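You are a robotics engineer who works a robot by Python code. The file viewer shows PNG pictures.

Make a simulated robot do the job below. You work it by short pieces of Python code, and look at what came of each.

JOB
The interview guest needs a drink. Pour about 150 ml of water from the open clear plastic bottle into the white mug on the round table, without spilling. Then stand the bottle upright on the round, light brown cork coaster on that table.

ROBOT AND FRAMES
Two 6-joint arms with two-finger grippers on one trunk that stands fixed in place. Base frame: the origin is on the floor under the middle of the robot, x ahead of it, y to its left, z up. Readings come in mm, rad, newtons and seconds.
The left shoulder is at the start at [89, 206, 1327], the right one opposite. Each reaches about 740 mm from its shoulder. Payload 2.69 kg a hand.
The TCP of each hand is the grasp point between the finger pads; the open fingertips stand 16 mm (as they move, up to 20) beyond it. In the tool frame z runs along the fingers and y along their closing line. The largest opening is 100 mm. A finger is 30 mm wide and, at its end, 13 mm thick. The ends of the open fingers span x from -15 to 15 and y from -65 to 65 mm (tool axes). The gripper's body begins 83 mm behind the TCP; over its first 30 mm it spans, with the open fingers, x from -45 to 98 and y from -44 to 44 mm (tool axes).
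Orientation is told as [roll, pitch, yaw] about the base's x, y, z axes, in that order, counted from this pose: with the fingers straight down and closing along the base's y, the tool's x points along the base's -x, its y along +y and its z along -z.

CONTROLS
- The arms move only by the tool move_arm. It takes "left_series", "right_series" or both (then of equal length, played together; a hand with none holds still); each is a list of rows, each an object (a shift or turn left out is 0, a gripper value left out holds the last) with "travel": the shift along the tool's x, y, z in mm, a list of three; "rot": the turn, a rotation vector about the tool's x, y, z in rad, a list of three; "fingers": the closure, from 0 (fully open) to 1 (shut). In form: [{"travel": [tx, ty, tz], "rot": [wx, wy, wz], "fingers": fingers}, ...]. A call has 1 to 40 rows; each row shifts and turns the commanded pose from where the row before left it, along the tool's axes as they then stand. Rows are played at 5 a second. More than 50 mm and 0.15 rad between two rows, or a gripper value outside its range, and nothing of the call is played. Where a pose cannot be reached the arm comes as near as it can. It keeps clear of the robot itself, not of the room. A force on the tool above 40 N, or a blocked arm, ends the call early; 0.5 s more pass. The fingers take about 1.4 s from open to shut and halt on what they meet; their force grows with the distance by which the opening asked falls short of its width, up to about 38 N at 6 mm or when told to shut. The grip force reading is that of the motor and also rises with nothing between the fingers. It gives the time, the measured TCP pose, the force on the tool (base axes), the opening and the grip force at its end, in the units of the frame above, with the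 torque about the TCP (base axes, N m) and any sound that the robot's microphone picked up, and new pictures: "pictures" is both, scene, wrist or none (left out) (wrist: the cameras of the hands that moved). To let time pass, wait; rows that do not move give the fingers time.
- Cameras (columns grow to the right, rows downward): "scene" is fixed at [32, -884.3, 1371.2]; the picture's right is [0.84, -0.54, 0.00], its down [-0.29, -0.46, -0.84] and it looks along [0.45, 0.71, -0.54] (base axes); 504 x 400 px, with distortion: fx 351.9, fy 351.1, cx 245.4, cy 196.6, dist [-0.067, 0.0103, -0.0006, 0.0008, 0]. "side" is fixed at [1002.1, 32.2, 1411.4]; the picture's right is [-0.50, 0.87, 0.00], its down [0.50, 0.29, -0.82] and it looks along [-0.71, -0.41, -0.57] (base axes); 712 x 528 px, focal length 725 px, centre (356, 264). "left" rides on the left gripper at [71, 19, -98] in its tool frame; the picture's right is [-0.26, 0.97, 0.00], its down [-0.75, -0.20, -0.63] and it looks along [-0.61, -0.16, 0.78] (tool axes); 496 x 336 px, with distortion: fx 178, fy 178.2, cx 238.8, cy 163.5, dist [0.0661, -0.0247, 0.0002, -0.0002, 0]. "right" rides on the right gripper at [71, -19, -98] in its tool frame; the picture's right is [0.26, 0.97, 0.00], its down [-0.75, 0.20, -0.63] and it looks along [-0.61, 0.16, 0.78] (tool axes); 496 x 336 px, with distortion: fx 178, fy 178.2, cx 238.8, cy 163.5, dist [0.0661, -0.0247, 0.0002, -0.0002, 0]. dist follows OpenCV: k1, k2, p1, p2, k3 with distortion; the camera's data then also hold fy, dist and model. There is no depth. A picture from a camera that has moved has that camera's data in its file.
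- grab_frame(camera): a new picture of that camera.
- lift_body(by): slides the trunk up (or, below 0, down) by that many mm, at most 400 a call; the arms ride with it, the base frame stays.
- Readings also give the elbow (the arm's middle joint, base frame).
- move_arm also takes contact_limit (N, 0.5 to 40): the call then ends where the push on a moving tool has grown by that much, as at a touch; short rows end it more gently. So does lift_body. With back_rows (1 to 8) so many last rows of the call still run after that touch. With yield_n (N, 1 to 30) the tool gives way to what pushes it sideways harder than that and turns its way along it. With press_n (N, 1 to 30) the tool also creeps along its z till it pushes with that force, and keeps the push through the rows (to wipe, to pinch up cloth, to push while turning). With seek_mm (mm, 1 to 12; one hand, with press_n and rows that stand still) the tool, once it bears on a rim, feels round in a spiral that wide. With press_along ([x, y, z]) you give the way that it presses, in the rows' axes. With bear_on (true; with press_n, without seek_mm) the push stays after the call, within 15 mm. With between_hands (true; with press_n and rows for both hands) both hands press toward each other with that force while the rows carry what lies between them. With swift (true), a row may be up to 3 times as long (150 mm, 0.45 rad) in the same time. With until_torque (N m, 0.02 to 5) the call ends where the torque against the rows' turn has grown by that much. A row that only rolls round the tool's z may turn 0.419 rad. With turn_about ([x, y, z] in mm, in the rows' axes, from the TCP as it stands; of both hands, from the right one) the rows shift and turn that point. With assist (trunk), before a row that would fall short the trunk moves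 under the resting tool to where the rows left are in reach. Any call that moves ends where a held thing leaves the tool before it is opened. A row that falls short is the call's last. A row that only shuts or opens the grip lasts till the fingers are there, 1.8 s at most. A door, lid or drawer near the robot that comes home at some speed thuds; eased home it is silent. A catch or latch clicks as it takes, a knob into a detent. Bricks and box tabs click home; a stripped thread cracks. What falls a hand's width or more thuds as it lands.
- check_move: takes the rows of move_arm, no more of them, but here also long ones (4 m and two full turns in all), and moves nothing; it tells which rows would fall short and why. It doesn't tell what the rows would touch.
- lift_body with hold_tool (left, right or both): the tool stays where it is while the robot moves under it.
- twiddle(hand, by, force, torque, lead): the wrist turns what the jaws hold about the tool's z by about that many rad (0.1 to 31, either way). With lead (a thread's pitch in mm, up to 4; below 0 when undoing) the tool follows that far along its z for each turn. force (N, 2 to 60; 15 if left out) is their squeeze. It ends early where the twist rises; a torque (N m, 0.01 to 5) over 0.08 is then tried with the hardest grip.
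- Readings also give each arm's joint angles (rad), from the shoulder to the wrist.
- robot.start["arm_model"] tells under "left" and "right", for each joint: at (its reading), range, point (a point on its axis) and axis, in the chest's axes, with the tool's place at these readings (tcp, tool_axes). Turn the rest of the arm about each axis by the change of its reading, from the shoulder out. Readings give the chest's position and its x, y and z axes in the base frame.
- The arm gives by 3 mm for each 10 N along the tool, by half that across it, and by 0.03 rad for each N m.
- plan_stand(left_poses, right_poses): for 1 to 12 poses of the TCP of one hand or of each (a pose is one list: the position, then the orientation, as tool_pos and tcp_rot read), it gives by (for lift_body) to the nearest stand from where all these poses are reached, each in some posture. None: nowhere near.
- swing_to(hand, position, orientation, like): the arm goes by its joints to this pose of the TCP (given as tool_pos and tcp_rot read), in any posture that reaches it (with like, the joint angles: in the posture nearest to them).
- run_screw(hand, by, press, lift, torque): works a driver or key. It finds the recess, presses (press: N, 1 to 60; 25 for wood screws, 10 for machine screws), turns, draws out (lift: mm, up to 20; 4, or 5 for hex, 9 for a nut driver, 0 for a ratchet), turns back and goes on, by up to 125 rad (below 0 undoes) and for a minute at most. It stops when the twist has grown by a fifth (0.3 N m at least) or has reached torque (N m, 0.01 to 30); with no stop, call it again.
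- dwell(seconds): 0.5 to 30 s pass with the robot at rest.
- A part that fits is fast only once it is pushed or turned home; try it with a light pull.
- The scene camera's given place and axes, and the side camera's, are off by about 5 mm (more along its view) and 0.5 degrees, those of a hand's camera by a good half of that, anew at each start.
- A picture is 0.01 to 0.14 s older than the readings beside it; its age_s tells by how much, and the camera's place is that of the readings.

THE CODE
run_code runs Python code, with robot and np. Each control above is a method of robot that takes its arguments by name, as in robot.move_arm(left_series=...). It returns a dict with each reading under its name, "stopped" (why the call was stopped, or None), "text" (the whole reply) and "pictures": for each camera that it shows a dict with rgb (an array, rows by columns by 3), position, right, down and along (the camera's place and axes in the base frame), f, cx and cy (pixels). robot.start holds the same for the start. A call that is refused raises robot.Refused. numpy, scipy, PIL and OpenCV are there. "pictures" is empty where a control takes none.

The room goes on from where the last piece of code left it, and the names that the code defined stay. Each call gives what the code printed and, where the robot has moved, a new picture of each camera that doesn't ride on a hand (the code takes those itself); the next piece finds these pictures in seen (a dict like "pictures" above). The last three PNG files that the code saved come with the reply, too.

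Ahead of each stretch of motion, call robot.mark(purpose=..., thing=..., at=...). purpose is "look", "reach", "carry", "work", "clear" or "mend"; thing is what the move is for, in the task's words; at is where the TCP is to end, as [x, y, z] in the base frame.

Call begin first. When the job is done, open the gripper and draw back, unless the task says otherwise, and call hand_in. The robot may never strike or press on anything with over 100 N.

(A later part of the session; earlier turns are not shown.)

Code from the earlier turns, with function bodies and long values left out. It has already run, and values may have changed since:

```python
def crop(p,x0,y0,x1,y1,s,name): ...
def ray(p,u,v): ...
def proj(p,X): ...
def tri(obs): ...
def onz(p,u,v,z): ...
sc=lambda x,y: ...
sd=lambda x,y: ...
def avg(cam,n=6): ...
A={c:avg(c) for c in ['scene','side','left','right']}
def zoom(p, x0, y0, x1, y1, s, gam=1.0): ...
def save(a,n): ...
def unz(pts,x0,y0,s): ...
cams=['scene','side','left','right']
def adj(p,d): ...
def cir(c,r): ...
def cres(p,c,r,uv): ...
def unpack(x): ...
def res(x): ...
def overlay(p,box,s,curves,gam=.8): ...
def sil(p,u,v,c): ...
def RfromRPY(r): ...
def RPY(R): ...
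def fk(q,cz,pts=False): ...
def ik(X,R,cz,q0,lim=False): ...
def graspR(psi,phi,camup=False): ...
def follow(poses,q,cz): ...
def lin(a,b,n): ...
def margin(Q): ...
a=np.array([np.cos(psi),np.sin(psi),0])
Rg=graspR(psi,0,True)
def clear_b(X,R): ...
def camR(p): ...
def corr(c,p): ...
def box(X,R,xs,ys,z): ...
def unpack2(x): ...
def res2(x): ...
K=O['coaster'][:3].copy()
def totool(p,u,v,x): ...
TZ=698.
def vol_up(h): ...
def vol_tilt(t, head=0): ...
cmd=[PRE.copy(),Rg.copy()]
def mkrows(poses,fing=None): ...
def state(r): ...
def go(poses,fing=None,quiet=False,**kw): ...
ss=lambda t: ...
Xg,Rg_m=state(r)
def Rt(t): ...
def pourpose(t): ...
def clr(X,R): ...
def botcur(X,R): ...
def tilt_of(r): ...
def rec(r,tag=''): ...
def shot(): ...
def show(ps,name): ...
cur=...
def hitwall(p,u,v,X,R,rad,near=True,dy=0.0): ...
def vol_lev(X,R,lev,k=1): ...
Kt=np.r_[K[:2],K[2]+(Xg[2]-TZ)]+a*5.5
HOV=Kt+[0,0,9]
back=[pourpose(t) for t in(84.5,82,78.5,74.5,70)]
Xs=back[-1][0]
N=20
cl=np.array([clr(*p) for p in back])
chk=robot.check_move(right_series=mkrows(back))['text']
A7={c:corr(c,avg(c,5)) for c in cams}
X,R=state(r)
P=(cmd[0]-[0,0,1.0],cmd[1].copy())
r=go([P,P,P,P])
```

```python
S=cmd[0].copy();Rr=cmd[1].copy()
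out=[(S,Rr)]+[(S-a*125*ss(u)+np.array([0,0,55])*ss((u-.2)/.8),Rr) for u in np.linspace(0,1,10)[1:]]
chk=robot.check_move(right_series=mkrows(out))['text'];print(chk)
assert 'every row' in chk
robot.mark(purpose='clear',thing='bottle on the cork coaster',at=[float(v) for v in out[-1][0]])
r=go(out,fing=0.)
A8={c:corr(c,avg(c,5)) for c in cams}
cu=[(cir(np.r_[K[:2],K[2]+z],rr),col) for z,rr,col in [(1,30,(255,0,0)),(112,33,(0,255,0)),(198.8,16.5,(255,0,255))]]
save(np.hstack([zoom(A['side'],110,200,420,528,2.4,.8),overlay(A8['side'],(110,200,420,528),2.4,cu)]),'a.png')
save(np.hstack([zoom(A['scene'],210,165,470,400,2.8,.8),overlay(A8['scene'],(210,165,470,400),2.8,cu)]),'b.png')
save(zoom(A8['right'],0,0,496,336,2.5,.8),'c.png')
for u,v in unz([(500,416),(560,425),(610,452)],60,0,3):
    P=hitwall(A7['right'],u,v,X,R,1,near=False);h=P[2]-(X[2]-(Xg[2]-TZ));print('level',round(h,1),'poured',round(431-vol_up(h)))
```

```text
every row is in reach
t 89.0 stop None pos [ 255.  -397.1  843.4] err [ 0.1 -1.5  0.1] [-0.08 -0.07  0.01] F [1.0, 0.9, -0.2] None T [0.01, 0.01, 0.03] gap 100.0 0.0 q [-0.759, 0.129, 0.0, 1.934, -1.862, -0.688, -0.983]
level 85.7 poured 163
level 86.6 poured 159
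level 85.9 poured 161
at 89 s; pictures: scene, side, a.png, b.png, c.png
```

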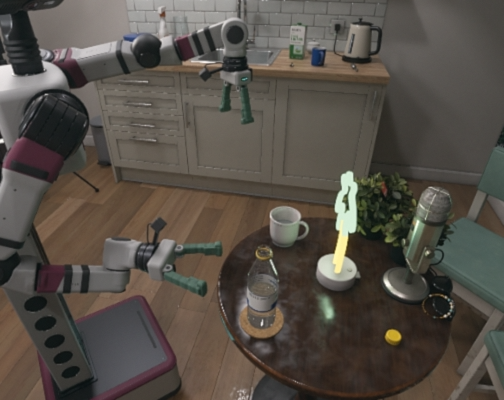

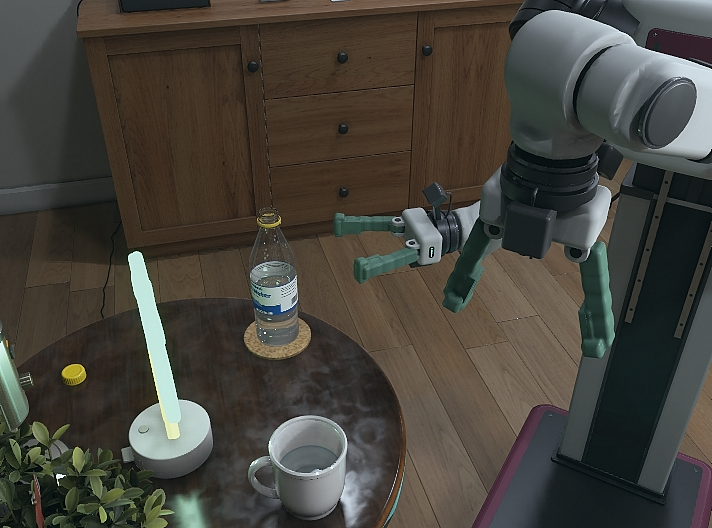

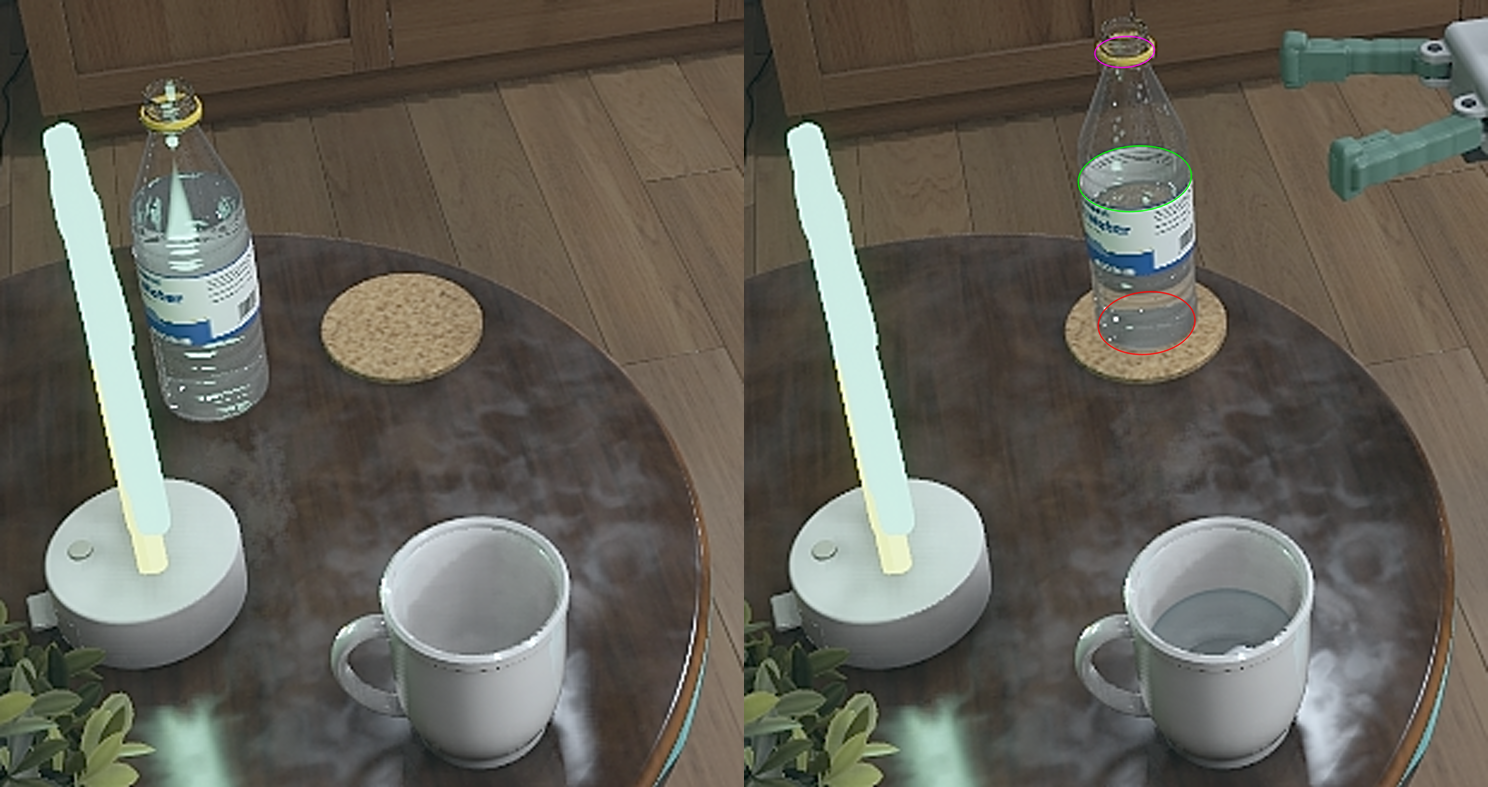

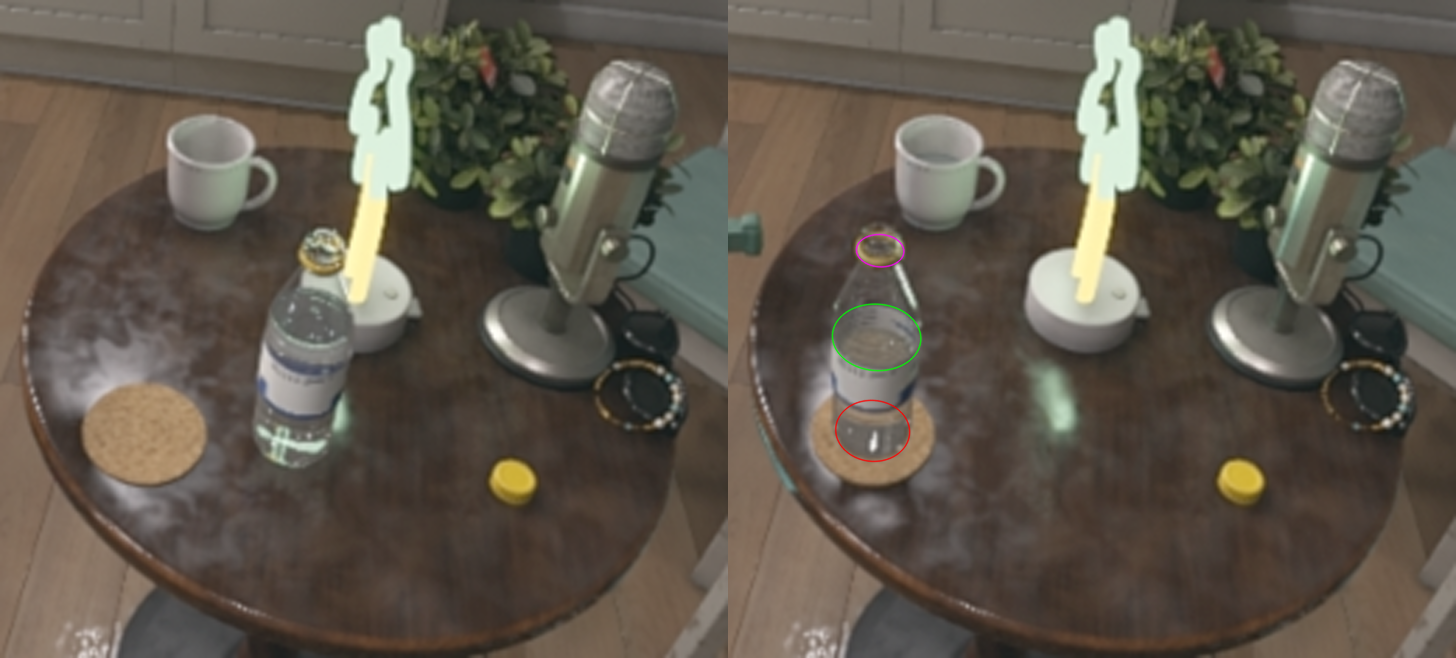

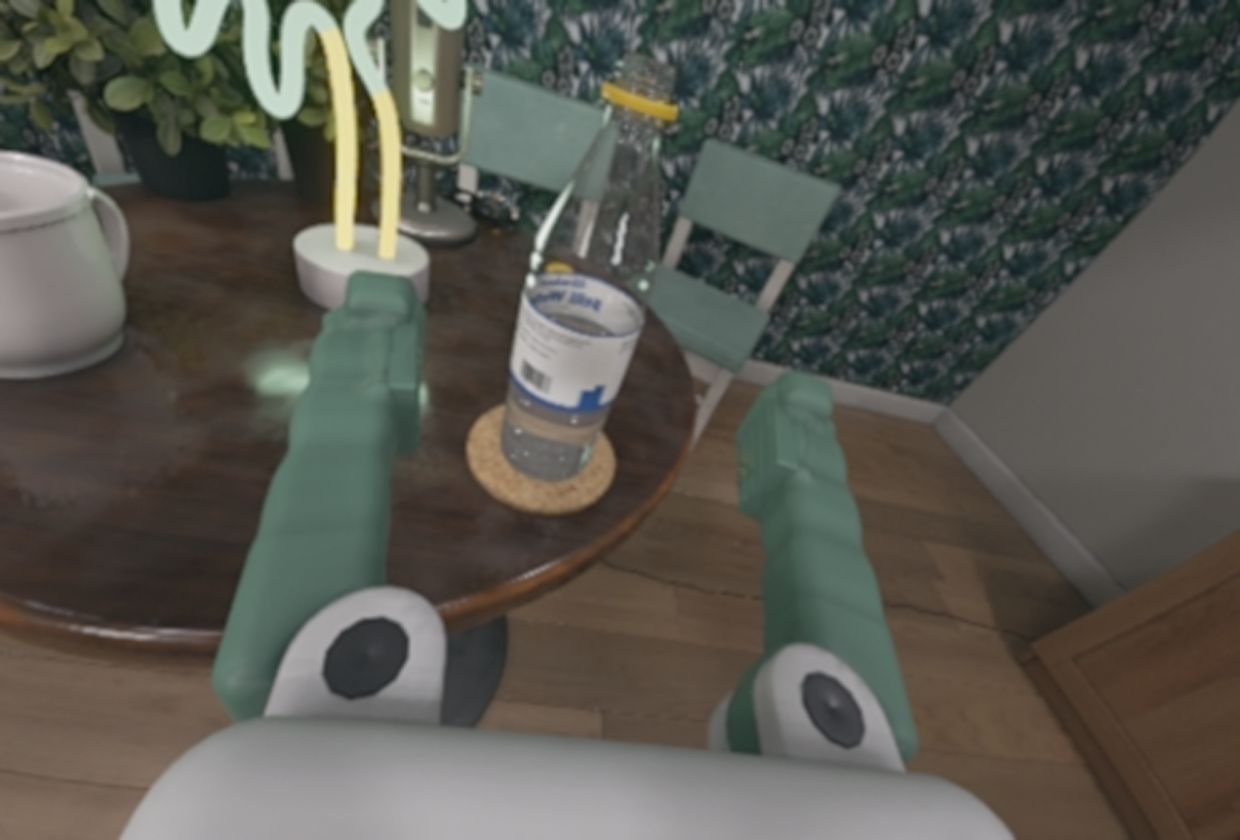

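Request:
hand_in()

```text
Handed in.
```

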